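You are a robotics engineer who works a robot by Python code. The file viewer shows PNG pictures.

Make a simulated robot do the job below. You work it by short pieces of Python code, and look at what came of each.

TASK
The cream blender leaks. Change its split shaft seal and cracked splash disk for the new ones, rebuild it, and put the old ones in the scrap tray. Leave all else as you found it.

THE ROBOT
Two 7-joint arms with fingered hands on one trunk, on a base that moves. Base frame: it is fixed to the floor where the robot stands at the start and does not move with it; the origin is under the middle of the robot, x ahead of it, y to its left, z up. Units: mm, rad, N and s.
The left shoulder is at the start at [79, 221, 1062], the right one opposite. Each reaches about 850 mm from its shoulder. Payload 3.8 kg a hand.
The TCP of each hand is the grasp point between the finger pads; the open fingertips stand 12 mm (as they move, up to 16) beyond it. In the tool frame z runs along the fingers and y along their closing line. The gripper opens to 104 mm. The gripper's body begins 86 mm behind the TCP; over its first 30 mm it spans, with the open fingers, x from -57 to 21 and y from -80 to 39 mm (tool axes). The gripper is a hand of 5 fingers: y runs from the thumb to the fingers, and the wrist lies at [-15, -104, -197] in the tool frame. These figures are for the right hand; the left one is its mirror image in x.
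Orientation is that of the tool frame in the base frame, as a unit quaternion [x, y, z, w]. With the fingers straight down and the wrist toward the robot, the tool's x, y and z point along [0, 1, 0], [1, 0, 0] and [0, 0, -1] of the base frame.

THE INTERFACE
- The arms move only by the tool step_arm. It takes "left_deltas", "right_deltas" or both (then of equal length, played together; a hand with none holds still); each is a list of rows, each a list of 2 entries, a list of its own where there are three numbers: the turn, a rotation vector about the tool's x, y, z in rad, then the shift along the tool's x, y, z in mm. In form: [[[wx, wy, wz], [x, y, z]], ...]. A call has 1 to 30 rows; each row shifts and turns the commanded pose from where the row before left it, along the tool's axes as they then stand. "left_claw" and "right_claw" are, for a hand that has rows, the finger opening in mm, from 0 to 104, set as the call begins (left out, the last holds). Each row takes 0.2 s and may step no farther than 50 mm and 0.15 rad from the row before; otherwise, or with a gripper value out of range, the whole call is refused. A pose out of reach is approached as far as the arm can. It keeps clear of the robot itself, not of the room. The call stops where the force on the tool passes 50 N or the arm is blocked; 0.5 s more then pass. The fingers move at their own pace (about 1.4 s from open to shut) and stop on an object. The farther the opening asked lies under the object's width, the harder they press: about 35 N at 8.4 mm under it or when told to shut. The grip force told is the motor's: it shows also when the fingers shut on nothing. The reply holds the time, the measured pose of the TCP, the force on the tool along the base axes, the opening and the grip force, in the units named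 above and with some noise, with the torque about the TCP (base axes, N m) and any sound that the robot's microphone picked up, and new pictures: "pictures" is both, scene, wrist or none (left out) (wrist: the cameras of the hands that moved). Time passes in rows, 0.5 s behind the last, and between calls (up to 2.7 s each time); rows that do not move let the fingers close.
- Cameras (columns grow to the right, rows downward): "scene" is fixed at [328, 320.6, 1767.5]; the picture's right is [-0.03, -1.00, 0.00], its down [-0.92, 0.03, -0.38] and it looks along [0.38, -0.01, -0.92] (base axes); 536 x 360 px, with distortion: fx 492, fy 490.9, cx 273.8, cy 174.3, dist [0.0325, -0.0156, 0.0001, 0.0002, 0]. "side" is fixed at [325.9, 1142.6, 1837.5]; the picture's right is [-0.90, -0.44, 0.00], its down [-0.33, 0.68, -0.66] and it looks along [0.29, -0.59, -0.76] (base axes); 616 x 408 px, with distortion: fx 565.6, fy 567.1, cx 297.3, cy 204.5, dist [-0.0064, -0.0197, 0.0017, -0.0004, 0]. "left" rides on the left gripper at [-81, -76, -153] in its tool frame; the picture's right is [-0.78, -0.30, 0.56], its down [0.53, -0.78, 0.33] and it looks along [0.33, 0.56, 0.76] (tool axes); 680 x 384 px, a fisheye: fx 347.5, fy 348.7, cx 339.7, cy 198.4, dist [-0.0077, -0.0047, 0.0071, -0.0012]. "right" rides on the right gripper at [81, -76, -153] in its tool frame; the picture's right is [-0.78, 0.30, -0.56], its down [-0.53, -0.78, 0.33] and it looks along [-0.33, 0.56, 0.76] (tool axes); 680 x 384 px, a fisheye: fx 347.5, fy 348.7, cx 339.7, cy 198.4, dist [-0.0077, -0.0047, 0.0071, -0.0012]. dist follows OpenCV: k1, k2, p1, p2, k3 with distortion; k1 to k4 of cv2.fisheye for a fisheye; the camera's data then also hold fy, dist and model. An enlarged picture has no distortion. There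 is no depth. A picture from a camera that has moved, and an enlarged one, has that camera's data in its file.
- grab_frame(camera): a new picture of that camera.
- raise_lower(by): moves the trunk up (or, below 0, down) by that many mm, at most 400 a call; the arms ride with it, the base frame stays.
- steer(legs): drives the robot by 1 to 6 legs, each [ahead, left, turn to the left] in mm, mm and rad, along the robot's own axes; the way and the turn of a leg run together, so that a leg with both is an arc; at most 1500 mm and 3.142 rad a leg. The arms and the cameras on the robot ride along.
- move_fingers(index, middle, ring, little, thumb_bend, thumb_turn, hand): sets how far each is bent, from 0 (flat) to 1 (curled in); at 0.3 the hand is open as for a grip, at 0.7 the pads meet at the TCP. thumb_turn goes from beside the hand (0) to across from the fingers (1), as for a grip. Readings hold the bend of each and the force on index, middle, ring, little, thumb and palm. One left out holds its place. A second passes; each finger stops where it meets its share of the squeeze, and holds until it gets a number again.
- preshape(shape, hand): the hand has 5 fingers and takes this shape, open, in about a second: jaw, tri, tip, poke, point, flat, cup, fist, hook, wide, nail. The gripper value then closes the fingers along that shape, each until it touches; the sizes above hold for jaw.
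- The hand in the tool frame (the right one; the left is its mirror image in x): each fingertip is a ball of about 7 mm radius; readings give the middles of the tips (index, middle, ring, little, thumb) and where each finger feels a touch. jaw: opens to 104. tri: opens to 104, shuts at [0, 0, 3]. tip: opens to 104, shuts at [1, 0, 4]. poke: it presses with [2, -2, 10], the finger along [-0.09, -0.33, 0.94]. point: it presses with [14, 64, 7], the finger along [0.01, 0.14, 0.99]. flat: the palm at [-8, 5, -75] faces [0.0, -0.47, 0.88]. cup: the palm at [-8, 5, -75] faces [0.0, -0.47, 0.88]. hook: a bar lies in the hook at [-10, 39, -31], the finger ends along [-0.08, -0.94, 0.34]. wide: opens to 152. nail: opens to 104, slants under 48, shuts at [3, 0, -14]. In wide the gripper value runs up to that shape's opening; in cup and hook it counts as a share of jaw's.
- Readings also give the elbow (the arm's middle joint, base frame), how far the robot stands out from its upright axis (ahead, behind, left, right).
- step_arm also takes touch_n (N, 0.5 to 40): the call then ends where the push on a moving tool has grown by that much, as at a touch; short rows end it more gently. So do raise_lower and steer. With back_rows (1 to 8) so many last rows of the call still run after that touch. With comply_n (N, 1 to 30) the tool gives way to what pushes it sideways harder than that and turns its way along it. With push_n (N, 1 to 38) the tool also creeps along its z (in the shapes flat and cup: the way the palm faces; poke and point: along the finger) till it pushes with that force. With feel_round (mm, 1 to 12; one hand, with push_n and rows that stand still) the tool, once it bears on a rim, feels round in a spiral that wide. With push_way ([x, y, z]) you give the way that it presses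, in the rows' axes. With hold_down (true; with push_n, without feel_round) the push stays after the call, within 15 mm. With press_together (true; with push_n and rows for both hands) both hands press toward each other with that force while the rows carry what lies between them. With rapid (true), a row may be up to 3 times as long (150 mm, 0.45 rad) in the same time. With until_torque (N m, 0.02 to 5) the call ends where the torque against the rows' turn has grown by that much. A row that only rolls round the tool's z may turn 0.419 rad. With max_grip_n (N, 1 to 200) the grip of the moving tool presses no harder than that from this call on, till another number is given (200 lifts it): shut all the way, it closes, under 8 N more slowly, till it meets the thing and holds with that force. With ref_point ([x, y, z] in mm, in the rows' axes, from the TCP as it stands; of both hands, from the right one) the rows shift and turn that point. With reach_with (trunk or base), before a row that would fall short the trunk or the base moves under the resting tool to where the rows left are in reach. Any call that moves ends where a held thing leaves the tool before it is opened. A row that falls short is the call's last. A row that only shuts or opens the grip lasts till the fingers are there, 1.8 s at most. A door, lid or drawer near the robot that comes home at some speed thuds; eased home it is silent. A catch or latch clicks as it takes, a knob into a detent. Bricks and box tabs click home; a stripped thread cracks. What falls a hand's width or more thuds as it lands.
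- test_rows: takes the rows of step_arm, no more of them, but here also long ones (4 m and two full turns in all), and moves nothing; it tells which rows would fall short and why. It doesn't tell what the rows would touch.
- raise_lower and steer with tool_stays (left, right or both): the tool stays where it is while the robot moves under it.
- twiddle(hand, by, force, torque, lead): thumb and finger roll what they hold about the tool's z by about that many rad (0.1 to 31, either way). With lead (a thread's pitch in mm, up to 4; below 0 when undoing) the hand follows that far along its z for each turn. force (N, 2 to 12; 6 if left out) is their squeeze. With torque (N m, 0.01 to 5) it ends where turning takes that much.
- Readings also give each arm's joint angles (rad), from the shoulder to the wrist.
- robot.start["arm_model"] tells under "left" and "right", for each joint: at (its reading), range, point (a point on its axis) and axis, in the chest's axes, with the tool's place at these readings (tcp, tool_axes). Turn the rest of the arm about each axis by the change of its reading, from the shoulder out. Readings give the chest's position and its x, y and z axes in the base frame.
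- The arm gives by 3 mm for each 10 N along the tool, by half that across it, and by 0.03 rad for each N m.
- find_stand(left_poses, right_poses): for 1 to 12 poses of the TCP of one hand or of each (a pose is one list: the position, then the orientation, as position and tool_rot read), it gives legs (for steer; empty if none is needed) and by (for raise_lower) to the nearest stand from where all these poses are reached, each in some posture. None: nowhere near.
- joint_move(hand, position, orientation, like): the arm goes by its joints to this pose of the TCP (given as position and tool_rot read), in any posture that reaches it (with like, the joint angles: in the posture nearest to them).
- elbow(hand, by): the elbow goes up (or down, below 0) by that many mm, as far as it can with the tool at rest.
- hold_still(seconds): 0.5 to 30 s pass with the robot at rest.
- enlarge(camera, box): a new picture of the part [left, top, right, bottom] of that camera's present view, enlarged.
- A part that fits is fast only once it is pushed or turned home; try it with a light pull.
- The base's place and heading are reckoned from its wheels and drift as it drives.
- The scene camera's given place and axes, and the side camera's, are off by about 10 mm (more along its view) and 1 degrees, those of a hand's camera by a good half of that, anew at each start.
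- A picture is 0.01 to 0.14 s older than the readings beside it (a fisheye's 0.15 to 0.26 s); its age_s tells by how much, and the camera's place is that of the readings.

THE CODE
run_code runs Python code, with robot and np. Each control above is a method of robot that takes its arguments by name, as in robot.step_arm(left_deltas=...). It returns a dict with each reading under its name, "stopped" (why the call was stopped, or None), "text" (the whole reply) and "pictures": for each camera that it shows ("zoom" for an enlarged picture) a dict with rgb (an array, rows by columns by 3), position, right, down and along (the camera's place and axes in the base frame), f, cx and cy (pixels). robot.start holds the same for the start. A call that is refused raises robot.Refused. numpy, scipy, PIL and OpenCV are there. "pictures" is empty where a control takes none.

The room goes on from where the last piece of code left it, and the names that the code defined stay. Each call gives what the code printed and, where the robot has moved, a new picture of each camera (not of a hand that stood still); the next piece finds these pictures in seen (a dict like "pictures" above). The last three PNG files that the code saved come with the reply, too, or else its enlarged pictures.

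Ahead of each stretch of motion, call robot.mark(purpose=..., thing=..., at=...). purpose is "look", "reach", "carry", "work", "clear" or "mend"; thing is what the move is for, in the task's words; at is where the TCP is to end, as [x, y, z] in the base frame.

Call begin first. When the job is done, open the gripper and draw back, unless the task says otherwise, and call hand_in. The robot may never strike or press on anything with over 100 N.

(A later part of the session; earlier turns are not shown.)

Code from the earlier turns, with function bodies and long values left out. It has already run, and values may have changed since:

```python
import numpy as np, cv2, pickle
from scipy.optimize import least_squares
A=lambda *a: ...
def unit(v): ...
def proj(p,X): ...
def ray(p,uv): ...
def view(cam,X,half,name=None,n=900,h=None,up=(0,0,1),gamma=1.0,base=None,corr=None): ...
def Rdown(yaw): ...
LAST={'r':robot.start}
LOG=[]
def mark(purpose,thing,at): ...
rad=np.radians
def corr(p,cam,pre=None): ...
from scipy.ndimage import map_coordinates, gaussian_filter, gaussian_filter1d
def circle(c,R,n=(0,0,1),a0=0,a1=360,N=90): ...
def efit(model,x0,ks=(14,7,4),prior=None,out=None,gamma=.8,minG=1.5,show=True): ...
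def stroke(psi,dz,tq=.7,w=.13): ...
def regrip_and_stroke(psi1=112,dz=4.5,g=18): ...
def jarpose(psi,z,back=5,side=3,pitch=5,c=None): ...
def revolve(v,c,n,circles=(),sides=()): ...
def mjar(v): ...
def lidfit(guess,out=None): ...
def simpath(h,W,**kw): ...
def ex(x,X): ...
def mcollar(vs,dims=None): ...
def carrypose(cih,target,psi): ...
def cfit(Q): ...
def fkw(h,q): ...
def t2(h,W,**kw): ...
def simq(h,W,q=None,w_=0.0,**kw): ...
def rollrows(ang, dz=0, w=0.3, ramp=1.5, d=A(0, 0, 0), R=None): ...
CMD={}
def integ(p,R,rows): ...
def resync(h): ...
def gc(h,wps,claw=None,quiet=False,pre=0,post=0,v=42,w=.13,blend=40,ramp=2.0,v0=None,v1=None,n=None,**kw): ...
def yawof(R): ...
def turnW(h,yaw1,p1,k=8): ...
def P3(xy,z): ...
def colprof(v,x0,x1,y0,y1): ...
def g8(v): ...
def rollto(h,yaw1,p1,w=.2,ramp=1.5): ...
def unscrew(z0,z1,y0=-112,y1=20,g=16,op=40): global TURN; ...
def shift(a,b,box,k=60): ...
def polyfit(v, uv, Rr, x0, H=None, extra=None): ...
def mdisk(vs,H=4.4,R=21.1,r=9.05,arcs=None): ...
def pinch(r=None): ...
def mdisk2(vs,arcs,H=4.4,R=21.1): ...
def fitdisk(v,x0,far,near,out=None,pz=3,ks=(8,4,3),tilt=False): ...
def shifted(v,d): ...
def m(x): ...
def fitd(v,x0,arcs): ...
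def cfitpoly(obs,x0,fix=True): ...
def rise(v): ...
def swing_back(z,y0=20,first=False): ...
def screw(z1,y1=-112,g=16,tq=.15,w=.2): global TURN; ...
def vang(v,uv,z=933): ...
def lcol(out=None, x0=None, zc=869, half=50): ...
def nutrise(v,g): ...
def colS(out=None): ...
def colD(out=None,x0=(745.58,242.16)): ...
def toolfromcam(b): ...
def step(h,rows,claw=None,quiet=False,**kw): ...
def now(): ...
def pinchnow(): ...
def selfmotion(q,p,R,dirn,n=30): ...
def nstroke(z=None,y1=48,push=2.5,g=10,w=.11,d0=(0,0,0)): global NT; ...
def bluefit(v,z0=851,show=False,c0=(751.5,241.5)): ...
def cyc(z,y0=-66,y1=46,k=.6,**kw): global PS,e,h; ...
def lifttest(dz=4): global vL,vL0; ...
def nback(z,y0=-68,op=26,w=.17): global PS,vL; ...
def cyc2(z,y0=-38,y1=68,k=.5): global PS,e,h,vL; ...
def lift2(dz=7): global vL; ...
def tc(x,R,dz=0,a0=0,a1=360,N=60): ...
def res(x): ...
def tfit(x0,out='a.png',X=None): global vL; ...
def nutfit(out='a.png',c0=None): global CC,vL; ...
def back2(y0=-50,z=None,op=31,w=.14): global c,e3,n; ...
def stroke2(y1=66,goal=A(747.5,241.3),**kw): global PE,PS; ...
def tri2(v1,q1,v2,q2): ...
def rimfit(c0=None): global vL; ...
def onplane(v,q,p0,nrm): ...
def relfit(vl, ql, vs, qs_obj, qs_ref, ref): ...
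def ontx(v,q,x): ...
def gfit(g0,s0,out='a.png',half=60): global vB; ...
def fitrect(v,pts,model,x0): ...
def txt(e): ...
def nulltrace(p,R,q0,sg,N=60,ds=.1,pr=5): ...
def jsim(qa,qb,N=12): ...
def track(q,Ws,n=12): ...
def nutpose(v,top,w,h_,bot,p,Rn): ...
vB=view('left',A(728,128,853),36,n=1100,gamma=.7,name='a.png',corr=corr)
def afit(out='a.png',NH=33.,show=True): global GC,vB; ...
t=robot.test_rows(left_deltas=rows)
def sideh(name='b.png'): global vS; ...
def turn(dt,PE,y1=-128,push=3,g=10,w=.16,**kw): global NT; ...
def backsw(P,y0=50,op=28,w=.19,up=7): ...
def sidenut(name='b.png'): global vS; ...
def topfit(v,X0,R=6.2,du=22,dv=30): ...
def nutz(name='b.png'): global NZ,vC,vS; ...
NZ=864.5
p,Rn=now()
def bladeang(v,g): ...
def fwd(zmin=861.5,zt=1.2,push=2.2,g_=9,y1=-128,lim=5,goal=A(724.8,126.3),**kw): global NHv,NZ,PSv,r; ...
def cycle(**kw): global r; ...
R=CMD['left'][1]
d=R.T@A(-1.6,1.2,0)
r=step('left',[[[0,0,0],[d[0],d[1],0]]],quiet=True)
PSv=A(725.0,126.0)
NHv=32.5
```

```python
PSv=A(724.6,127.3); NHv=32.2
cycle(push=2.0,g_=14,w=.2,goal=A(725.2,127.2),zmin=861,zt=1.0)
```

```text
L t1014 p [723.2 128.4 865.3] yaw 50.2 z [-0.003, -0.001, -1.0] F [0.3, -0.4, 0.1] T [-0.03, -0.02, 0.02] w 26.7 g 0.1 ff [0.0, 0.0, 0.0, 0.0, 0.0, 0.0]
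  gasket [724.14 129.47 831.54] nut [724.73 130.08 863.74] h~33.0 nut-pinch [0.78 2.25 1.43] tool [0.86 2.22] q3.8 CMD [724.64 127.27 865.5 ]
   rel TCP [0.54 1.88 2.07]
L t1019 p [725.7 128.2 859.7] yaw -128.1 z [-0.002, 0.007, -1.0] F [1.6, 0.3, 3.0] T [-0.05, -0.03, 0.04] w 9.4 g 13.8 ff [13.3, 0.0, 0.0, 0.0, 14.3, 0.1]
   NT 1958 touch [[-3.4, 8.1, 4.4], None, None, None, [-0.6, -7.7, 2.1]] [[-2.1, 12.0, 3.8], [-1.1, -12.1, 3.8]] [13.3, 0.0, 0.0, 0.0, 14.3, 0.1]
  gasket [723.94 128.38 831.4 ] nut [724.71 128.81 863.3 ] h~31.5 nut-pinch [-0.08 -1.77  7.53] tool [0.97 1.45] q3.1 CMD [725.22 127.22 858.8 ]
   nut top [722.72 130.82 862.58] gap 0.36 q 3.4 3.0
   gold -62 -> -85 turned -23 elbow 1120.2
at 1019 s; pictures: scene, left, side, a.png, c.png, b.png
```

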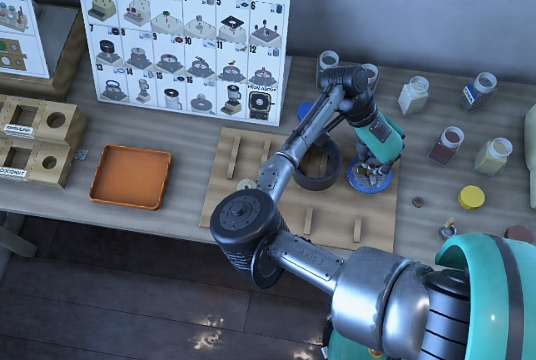

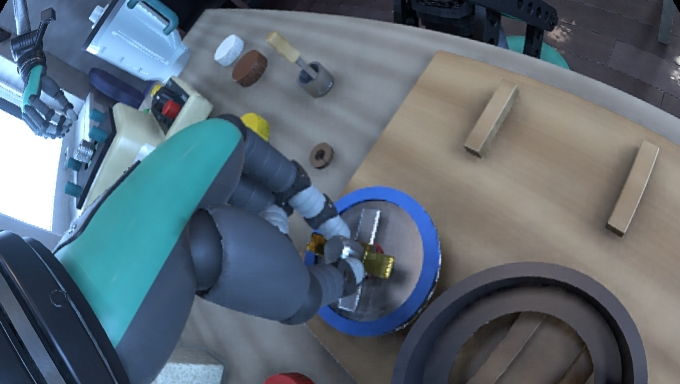

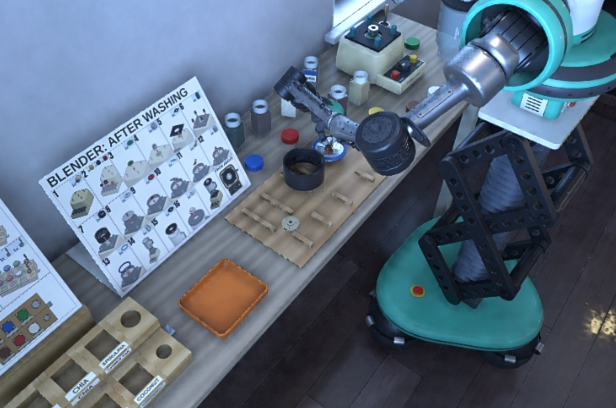

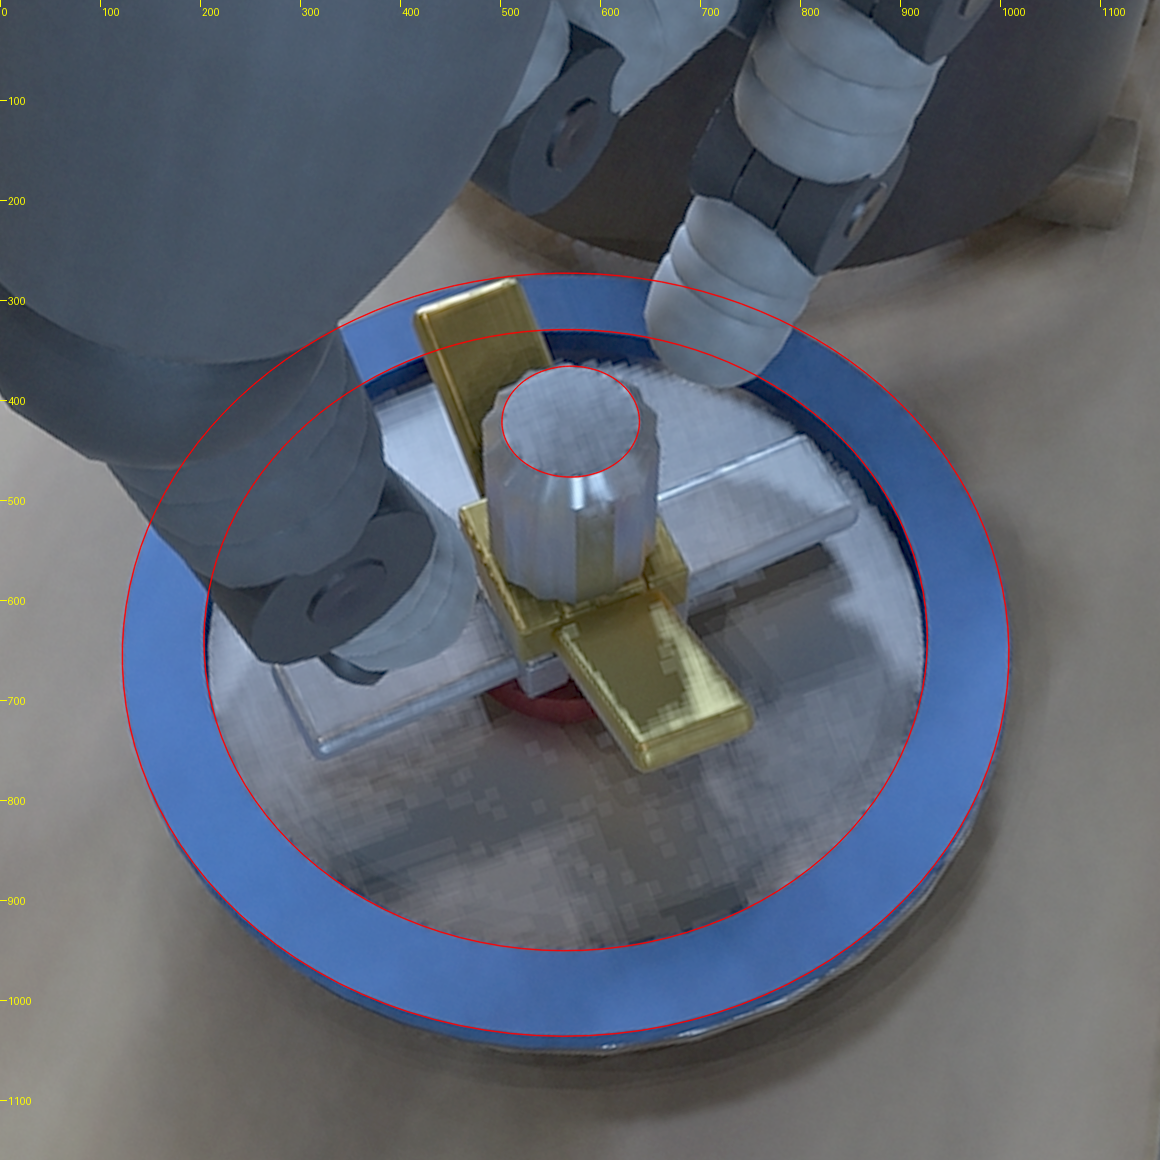

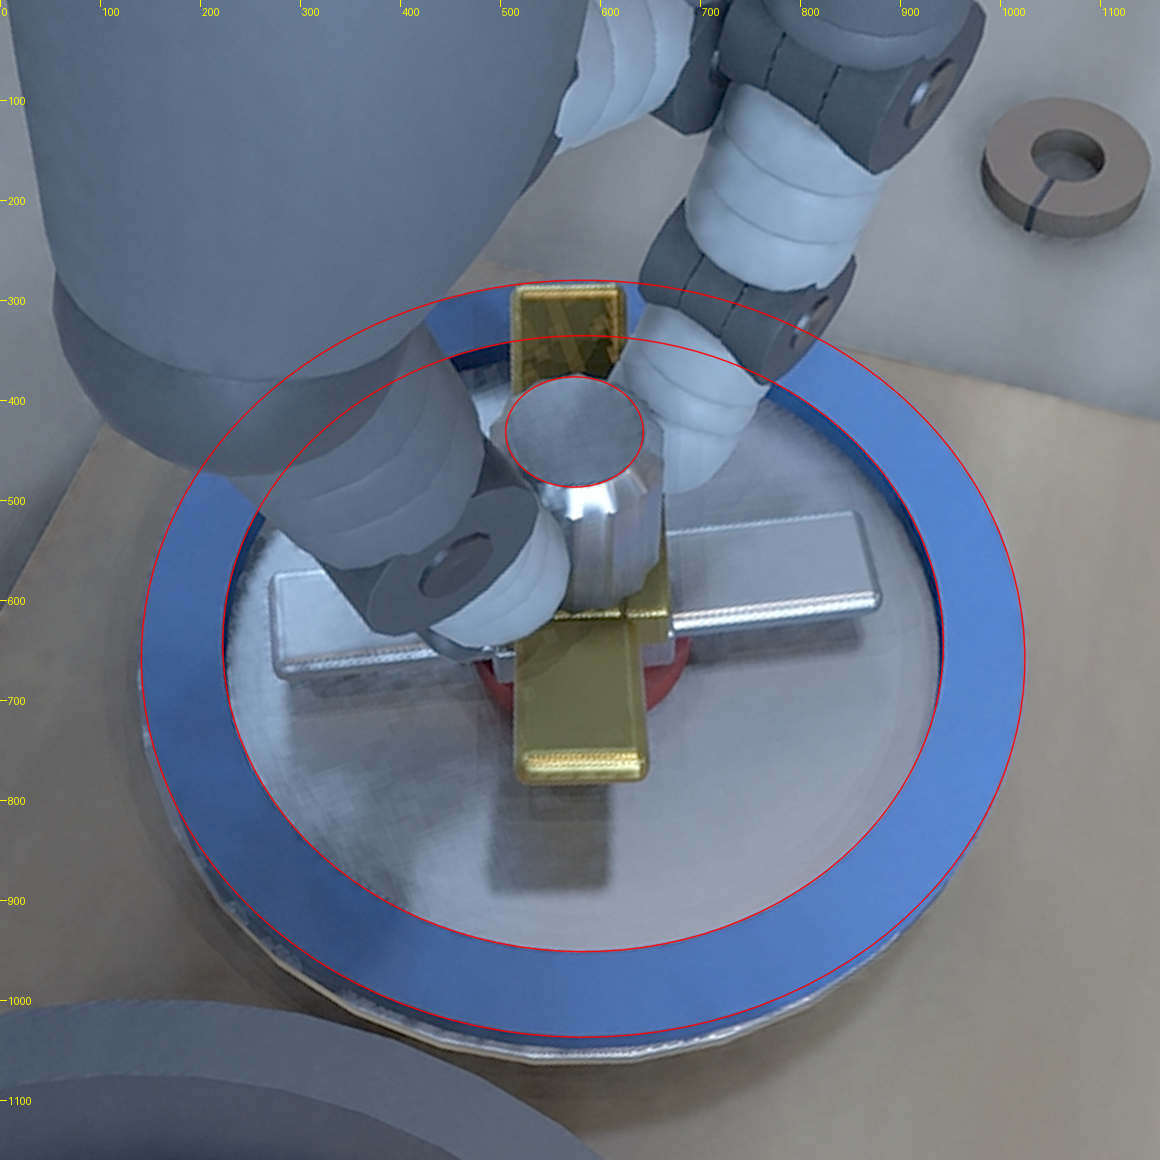

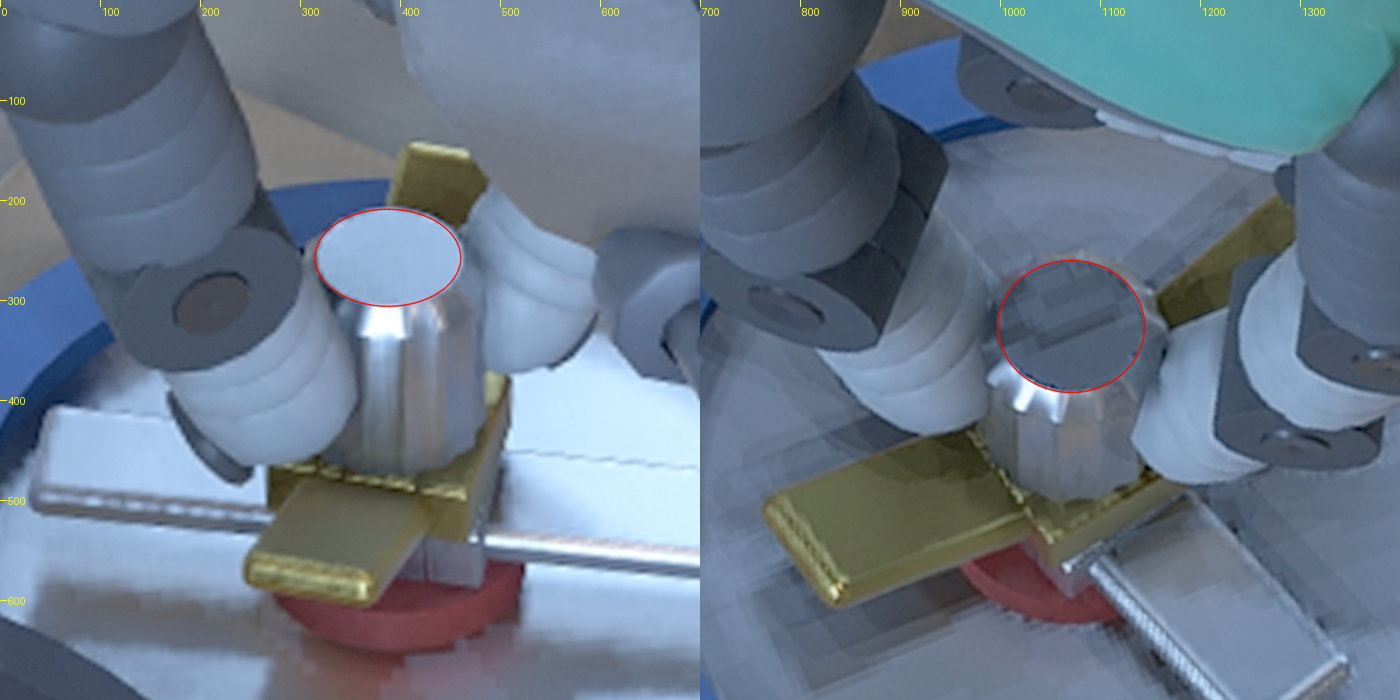

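```python
import inspect
mark('work','blade nut',(725,127,859))
print(PSv,NHv,NZ,CMD['left'][0])
PSv=A(724.5,127.0); NHv=31.9
cycle(push=2.0,g_=14,w=.2,goal=A(725.2,127.2),zmin=861,zt=1.0,y1=-128)
```

```text
[725.72 126.72] 31.870000000000005 862.5765097747233 [725.22 127.22 858.8 ]
L t1024 p [724.6 128.7 864.3] yaw 50.4 z [-0.001, 0.004, -1.0] F [-0.2, -0.8, 1.4] T [-0.03, 0.03, 0.03] w 24.9 g 0.1 ff [0.0, 0.0, 0.0, 0.0, 0.1, 0.0]
  gasket [723.32 129.98 831.  ] nut [724.14 130.06 862.9 ] h~31.9 nut-pinch [0.03 2.07 1.17] tool [1.32 1.61] q3.6 CMD [724.55 126.97 865.5 ]
   rel TCP [1.65 1.42 2.44]
L t1028 p [724.5 131.6 859.4] yaw -78.4 z [-0.002, 0.004, -1.0] F [1.1, 1.5, 0.6] T [-0.01, 0.01, 0.02] w 0.6 g 13.7 ff [0.0, 0.1, 0.1, 0.0, 0.1, 0.0]
   stopped: stopped in row 17 (left hand): the held thing left the tool; the commanded pose is now the measured one []
   NT 2086 touch None [[-4.7, -10.4, -2.1], [3.6, 2.6, -1.6]] [0.0, 0.1, 0.1, 0.0, 0.1, 0.0]
  gasket [721.87 117.52 827.16] nut [721.4  116.02 858.76] h~32.2 nut-pinch [ -2.46 -20.32  -2.73] tool [-6.49 19.42] q2.1 CMD [724.34 131.37 859.4 ]
   nut top [726.71 136.13 862.57] gap 0.90 q 1.7 1.6
   gold -78 -> -77 turned 1 elbow 1184.4
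at 1028 s; pictures: scene, left, side, a.png, c.png, b.png
```

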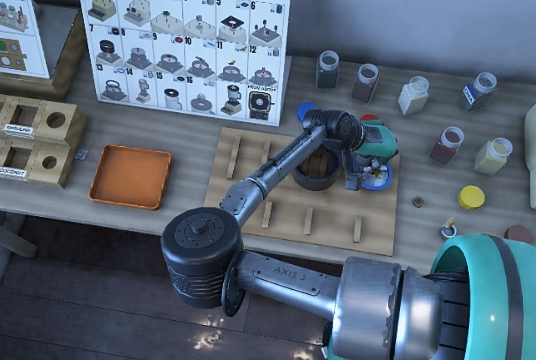

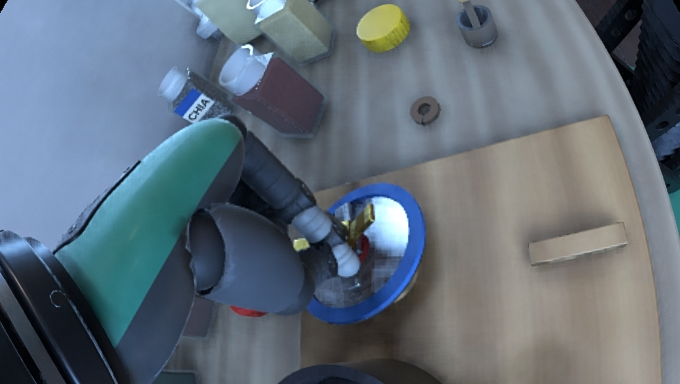

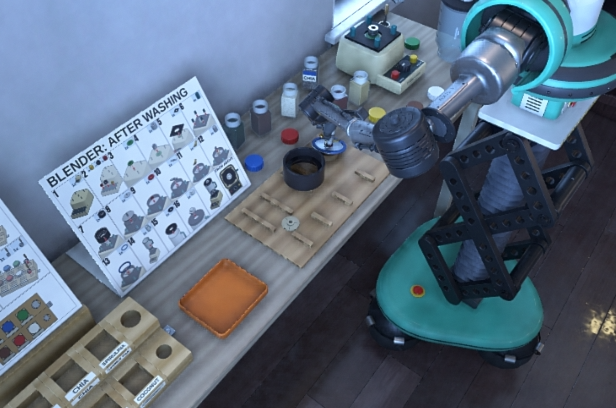

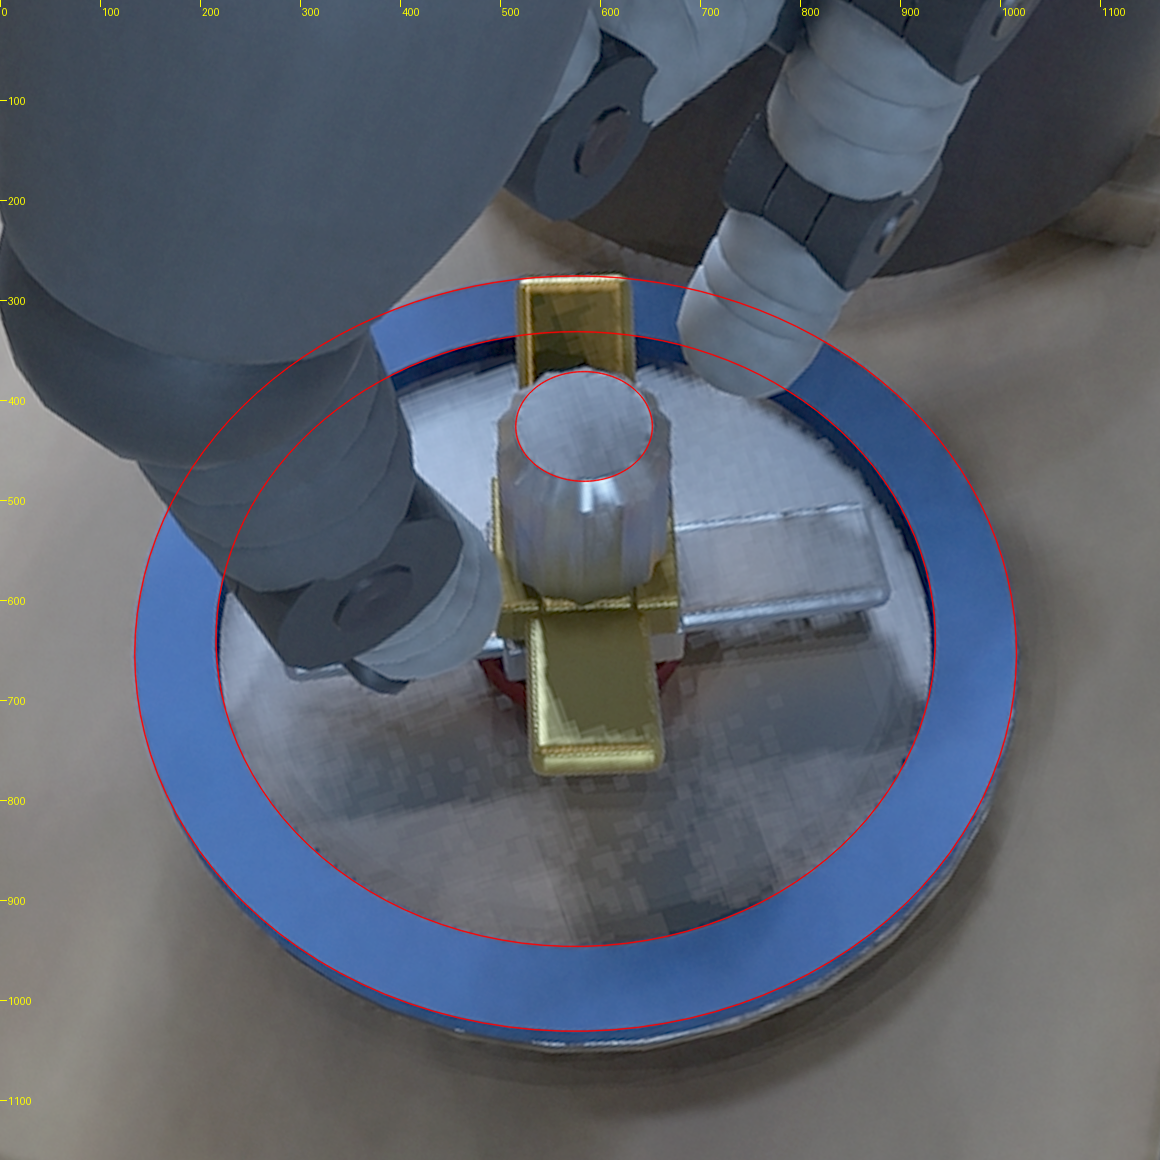

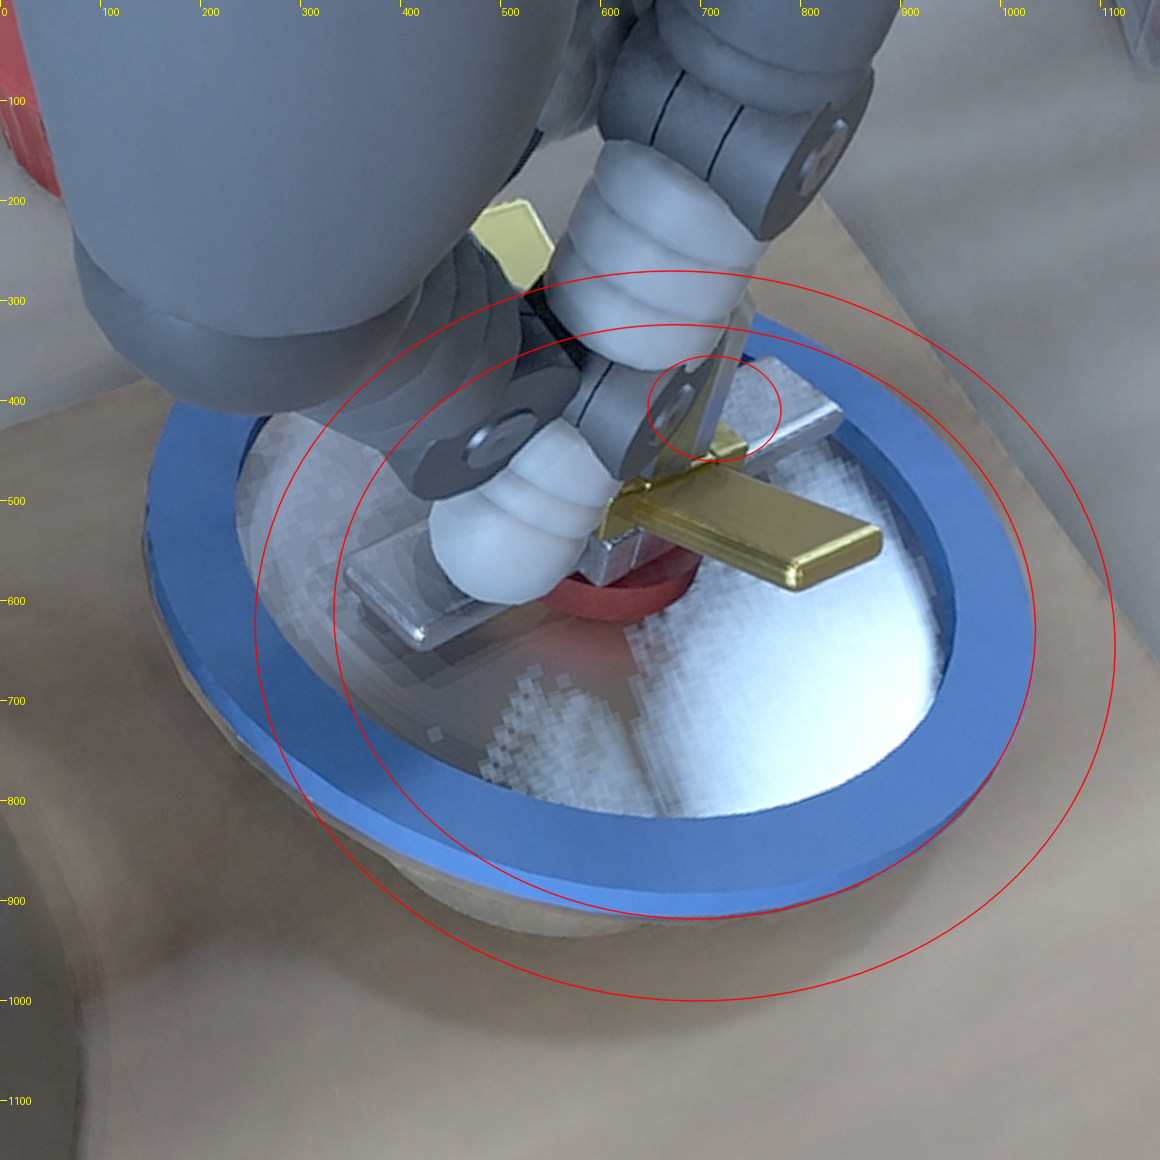

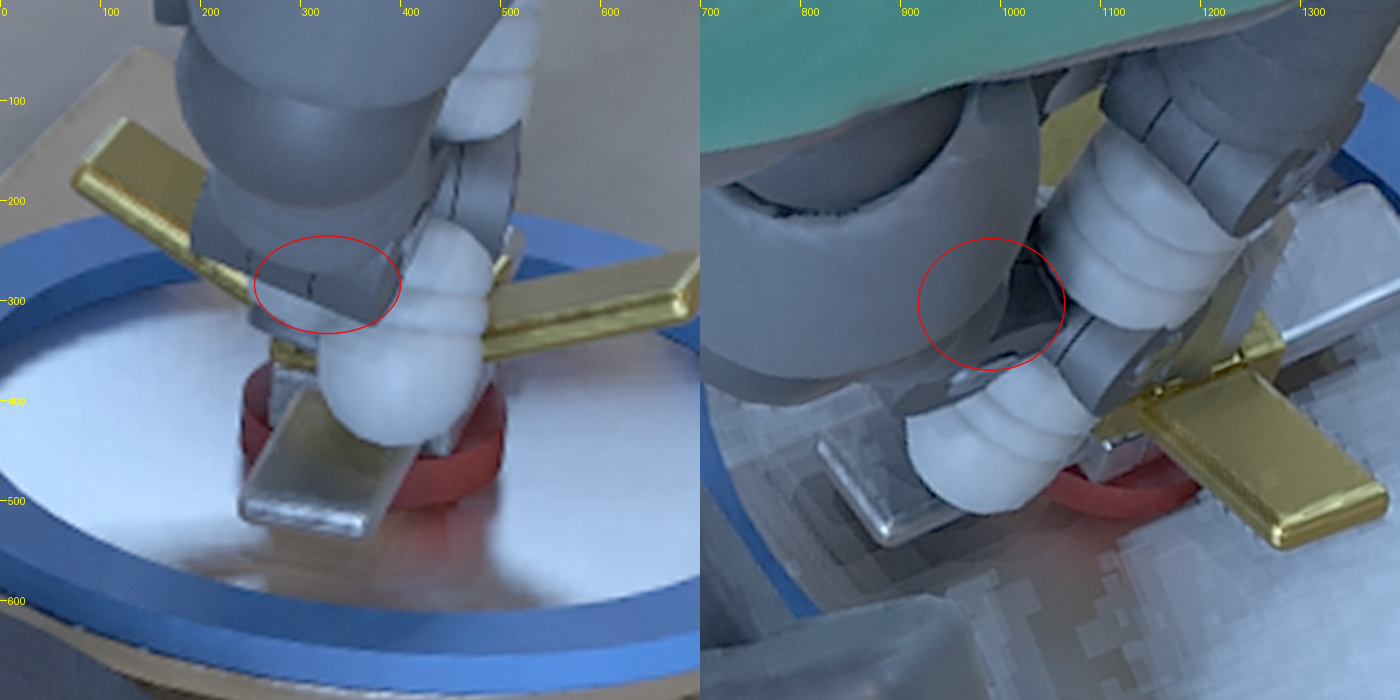

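```python
X=A(725,128,838)
vS=view('side',X,65,'a.png',n=1000,corr=corr,gamma=.7)
vC=view('scene',X,65,'b.png',n=1000,corr=corr,gamma=.7)
vB=view('left',X,70,'c.png',n=1100,corr=corr,gamma=.7)
r=LAST['r']; print(r['text'])
```

```text
time_s: 1028.2
left_position: [724.5, 131.6, 859.4]
left_tool_rot: [0.995, 0.101, -0.001, -0.002]
left_wrist_force: [1.1, 1.5, 0.6]
left_torque: [-0.01, 0.01, 0.02]
left_gripper_width: 0.6
left_gripper_force: 13.7
left_shape: tip
left_bend: [0.75, 1.0, 1.0, 1.0, 0.74, 1.0]
left_finger forces: [0.0, 0.1, 0.1, 0.0, 0.1, 0.0]
left_fingertips: [[-4.7, -10.4, -2.1], [8.8, -2.8, -59.4], [25.4, -4.7, -66.4], [37.0, -5.7, -69.7], [3.6, 2.6, -1.6]]
left_joint angles: [0.155, 1.367, -0.592, 1.899, 1.766, -0.749, -0.984]
left_elbow: [470.7, 409.6, 1184.4]
right_position: [755.6, -455.2, 956.3]
right_tool_rot: [0.339, 0.931, 0.125, 0.046]
right_wrist_force: [0.3, -0.3, 0.1]
right_torque: [-0.05, -0.02, 0.02]
right_gripper_width: 9.7
right_gripper_force: 0.1
right_shape: wide
right_bend: [0.67, 0.66, 0.66, 0.66, 0.66, 1.0]
right_finger forces: [0.1, 0.0, 0.1, 0.1, 0.1, 0.1]
right_fingertips: [[6.1, 12.3, 4.6], [-11.4, 11.9, 3.7], [-26.5, 12.8, 1.8], [-42.3, 13.8, -11.9], [-0.7, -13.0, 3.3]]
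right_joint angles: [-1.058, 2.429, 0.243, 1.356, -2.587, -0.789, -2.079]
right_elbow: [428.5, -516.6, 1336.2]
left joints allow a turn about the tool's z of: [2.618, -0.349]
trunk travel left (down, up): [-330.0, 126.0]
robot x, y, heading: [295.0, -58.5, -0.24]
stands out: [601.0, 351.0, 573.0, 473.0]
chest position: [279.6, -58.7, 1259.3]
chest axes: [[0.9694, -0.2415, -0.0431], [0.2417, 0.9703, 0.0], [0.0418, -0.0104, 0.9991]]
stopped in row 17 (left hand): the held thing left the tool; the commanded pose is now the measured one
at 1028 s; pictures: a.png, b.png, c.png
```

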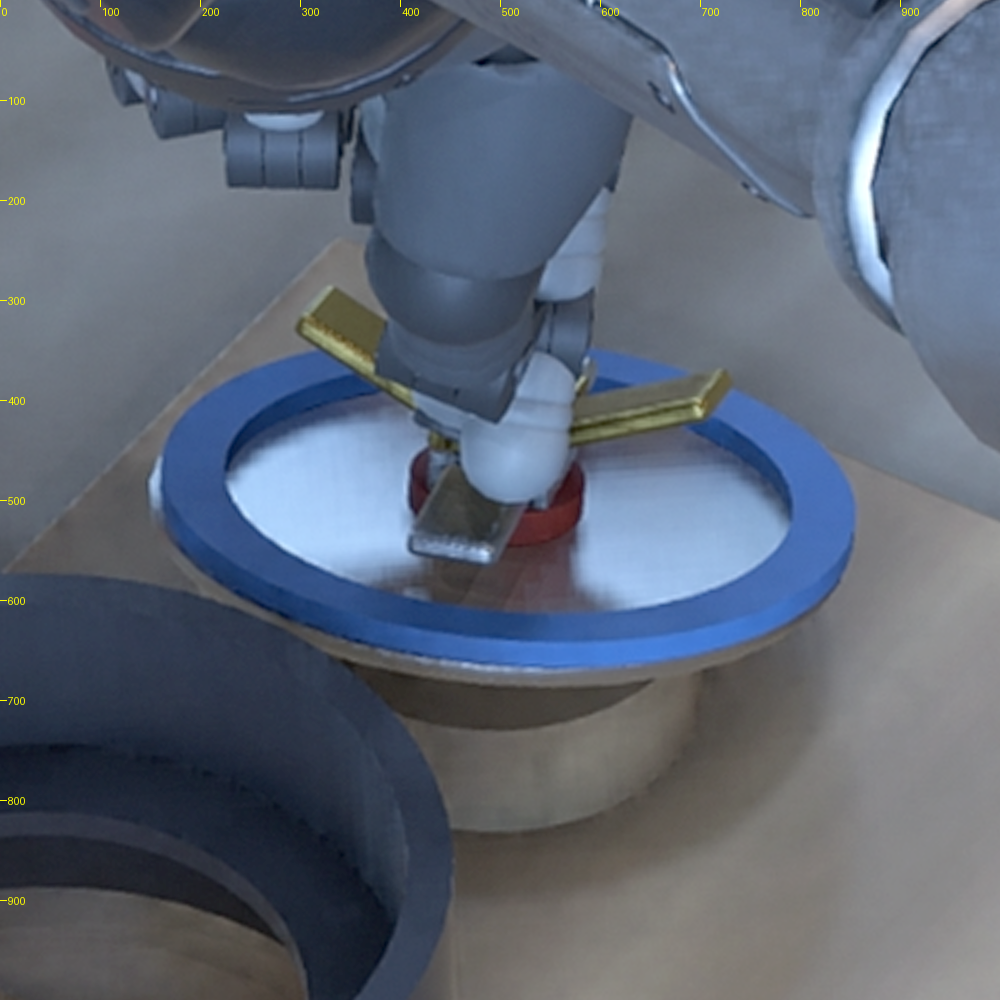

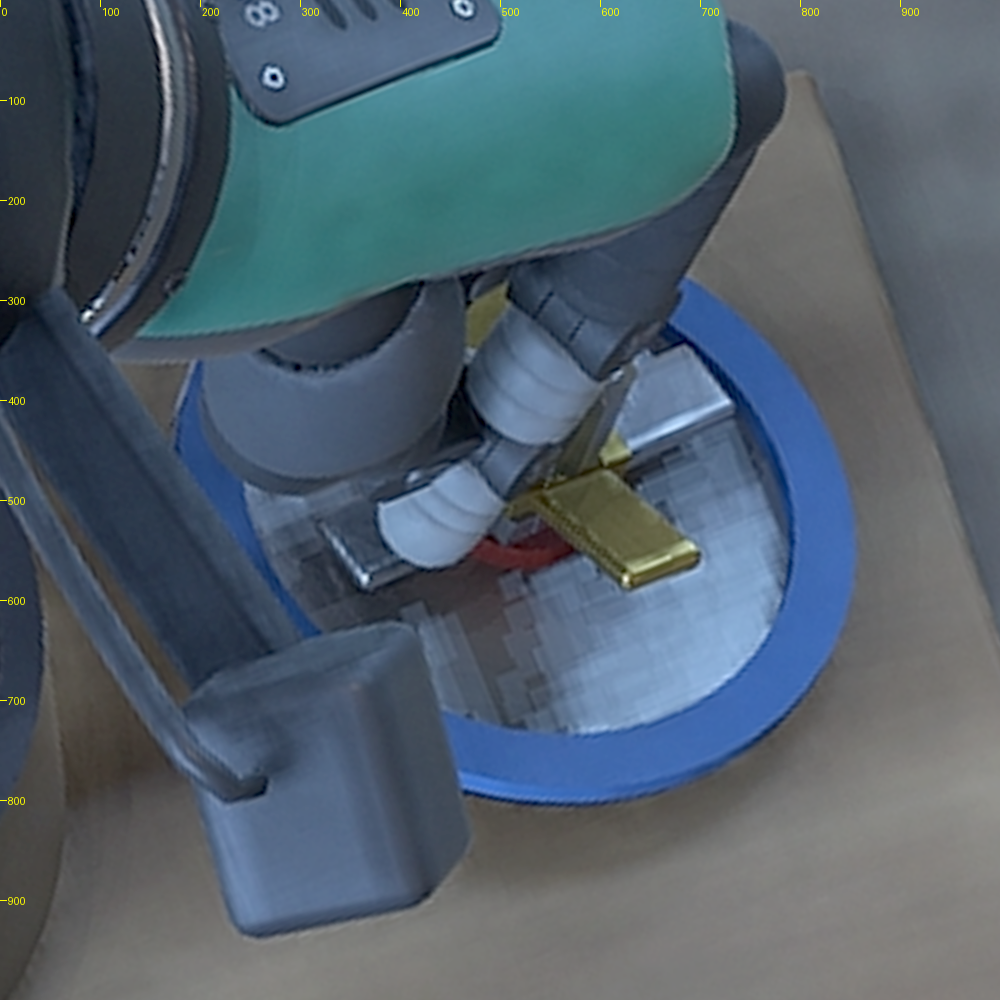

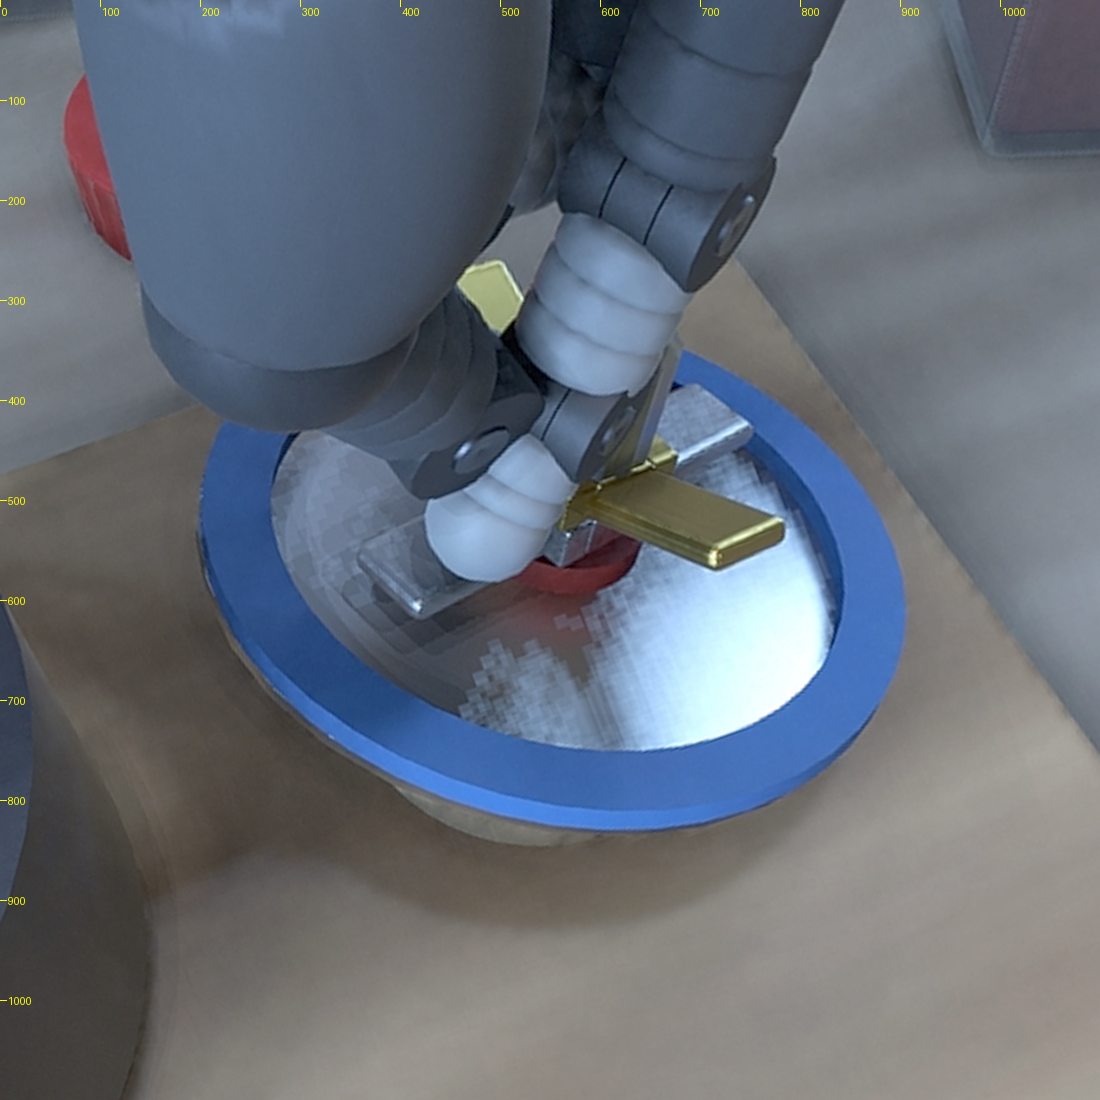

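```python
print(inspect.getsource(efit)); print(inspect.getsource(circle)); 
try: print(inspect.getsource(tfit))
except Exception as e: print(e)
# manual points on gasket inner top edge & outer top edge
ptsB_in=A([[272,480],[290,570],[340,650],[420,705],[520,740],[620,750],[720,738],[800,690],[843,600],[820,510],[770,440]])
ptsS_in=A([[225,470],[260,535],[340,580],[450,608],[560,613],[680,598],[770,555],[793,510],[770,465],[700,420],[260,415],[330,385]])
def resid(x,pts,v,R):
    n=unit(A(x[3],x[4],1)); d=ray(v,pts); t=((x[:3]-v['position'])@n)/(d@n); P=v['position']+d*t[:,None]
    return np.linalg.norm(P-x[:3],axis=1)-R
for nm,pts,v in (('B',ptsB_in,vB),('S',ptsS_in,vS)):
    s=least_squares(lambda x:np.r_[resid(x,pts,v,37.2),0.3*(x[2]-836)],[725,126,836,0,-.15]); print(nm,s.x,np.degrees(np.arctan(np.hypot(*s.x[3:]))),np.abs(s.fun).max())
p,Rn=now(); t=A(LAST['r']['left_fingertips']); print(p+Rn@t[0],p+Rn@t[4])
```

```text
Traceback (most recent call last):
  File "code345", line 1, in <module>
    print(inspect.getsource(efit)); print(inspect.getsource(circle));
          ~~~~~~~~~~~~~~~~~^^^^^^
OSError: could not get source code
at 1028 s; pictures: none, as the robot has not moved
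```

```python
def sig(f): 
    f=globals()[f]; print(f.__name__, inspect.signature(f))
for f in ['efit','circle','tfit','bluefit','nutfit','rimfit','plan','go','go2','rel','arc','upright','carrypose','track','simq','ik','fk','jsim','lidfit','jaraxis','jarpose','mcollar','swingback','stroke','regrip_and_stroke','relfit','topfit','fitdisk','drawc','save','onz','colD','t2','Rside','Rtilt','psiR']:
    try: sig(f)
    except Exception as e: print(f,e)
ptsB_in=A([[272,480],[290,570],[340,650],[420,705],[520,740],[620,750],[720,738],[800,690],[843,600],[820,510],[770,440]])
ptsS_in=A([[225,470],[260,535],[340,580],[450,608],[560,613],[680,598],[770,555],[793,510],[770,465],[700,420],[260,415],[330,385]])
def resid(x,pts,v,R):
    n=unit(A(x[3],x[4],1)); d=ray(v,pts); t=((x[:3]-v['position'])@n)/(d@n); P=v['position']+d*t[:,None]
    return np.linalg.norm(P-x[:3],axis=1)-R
for nm,pts,v in (('B',ptsB_in,vB),('S',ptsS_in,vS)):
    s=least_squares(lambda x:np.r_[resid(x,pts,v,37.2),0.3*(x[2]-836)],[725,126,836,0,-.15]); print(nm,s.x,np.degrees(np.arctan(np.hypot(*s.x[3:]))),np.abs(s.fun).max())
p,Rn=now(); t=A(LAST['r']['left_fingertips']); print(p+Rn@t[0],p+Rn@t[4])
```

```text
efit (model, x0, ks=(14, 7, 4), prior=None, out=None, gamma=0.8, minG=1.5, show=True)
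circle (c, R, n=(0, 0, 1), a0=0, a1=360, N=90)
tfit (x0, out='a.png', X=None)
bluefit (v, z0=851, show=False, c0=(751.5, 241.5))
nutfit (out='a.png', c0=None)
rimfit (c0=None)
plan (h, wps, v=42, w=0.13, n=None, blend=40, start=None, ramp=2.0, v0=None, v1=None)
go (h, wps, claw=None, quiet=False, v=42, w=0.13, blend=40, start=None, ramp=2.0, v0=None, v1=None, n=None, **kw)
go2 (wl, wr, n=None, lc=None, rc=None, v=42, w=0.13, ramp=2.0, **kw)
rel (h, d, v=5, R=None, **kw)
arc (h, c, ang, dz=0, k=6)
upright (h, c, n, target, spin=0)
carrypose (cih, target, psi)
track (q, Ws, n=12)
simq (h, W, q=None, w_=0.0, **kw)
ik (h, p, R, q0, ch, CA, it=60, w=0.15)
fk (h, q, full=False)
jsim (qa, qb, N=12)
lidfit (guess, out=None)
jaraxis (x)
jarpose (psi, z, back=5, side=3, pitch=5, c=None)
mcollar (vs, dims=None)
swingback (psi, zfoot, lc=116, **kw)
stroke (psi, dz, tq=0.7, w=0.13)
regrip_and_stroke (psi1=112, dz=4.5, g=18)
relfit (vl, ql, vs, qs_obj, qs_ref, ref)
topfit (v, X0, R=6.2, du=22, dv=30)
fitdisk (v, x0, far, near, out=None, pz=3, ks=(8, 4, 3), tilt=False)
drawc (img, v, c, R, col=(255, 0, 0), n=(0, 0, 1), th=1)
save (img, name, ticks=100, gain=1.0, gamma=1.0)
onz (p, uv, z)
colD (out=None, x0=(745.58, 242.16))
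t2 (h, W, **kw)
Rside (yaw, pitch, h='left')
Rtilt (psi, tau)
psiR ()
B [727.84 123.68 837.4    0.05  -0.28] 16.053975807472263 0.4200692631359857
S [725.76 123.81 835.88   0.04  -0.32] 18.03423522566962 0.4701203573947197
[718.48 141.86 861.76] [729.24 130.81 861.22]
at 1028 s; pictures: none, as the robot has not moved
```

```python
n_=unit(A(.05,-.28,1)); c_=A(727.84,123.68,837.4)
def onpl(v,uv,c,n):
    d=ray(v,A(uv)); t=((c-v['position'])@n)/(d@n); return v['position']+d*t[:,None]
P=onpl(vB,[[748,532],[495,268]],c_+n_*18,n_); d=P[0]-P[1]; print(P,np.degrees(np.arctan2(d[1],d[0])))
for i in range(len(LOG)-12,len(LOG)):
    r_=LOG[i]; r_=r_ if isinstance(r_,dict) else r_[0]
    try: print(i,r_['time_s'],r_['left_position'],r_['left_joint angles'],r_['left_elbow'],r_['chest position'])
    except Exception as e: print(i,type(r_),e)
```

```text
[[704.85 114.12 854.59]
 [758.24 113.42 851.72]] 179.25322280118215
335 981.2 [724.7, 126.3, 863.8] [0.117, 0.784, -0.553, 2.147, 0.058, -1.873, 1.756] [459.3, 326.2, 1039.3] [280.3, -59.1, 1259.7]
336 981.8 [728.1, 128.2, 864.7] [0.124, 0.782, -0.552, 2.138, 0.061, -1.868, 1.749] [461.3, 323.4, 1041.2] [280.3, -59.0, 1259.7]
337 988.5 [726.4, 128.5, 859.5] [0.483, 1.038, -0.677, 1.59, 1.731, -1.496, -1.717] [519.5, 361.3, 1120.0] [279.6, -58.7, 1259.7]
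338 989.1 [726.7, 130.6, 858.8] [0.48, 1.042, -0.675, 1.593, 1.731, -1.492, -1.719] [517.4, 361.9, 1119.3] [279.7, -58.7, 1259.7]
339 994.6 [726.3, 126.8, 865.6] [0.138, 0.806, -0.572, 2.149, 0.087, -1.873, 1.775] [466.9, 327.0, 1045.9] [280.3, -59.0, 1259.1]
340 999.4 [725.6, 129.2, 860.2] [0.49, 1.038, -0.684, 1.588, 1.737, -1.503, -1.716] [518.7, 360.7, 1119.3] [280.1, -59.0, 1259.1]
341 1004.7 [725.0, 128.4, 864.7] [0.131, 0.806, -0.572, 2.152, 0.08, -1.869, 1.78] [461.9, 329.8, 1047.3] [280.3, -58.9, 1259.4]
342 1009.1 [724.5, 128.9, 860.2] [0.487, 1.038, -0.682, 1.59, 1.735, -1.499, -1.716] [522.1, 360.2, 1119.4] [279.9, -59.0, 1259.4]
343 1014.3 [723.2, 128.4, 865.3] [0.126, 0.815, -0.569, 2.159, 0.087, -1.868, 1.784] [463.7, 333.4, 1046.4] [280.3, -59.0, 1259.5]
344 1019.0 [725.7, 128.2, 859.7] [0.489, 1.04, -0.686, 1.595, 1.728, -1.496, -1.712] [520.4, 359.4, 1120.2] [280.2, -59.1, 1259.5]
345 1024.4 [724.6, 128.7, 864.3] [0.134, 0.812, -0.576, 2.152, 0.087, -1.871, 1.784] [463.2, 332.5, 1049.4] [280.1, -58.9, 1259.3]
346 1028.2 [724.5, 131.6, 859.4] [0.155, 1.367, -0.592, 1.899, 1.766, -0.749, -0.984] [470.7, 409.6, 1184.4] [279.6, -58.7, 1259.3]
at 1028 s; pictures: none, as the robot has not moved
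```

```python
mark('mend','blade plate tipped on its ring',(722,144,878))
p0,R0=CMD['left']; print(p0,yawof(R0))
R1=Rdown(rad(yawof(R0)))
r=gc('left',[(p0+A(-2,13,3),R1),(p0+A(-2,13.5,19),R1)],v=3.0,blend=3,ramp=1.5,post=1)
X=A(725,128,838)
vS=view('side',X,65,'a.png',n=900,corr=corr,gamma=.7)
vB=view('left',X,62,'c.png',n=1100,corr=corr,gamma=.7)
```

```text
[724.34 131.37 859.4 ] -78.40798861708441
L t1031 p [723.4 143.  878.2] yaw -78.4 z [-0.003, 0.006, -1.0] F [-0.4, 0.0, 0.4] T [0.0, -0.01, 0.04] w 0.2 g 14.2 ff [0.1, 0.0, 0.0, 0.0, 0.0, 0.0]
at 1031 s; pictures: scene, left, side, a.png, c.png
```

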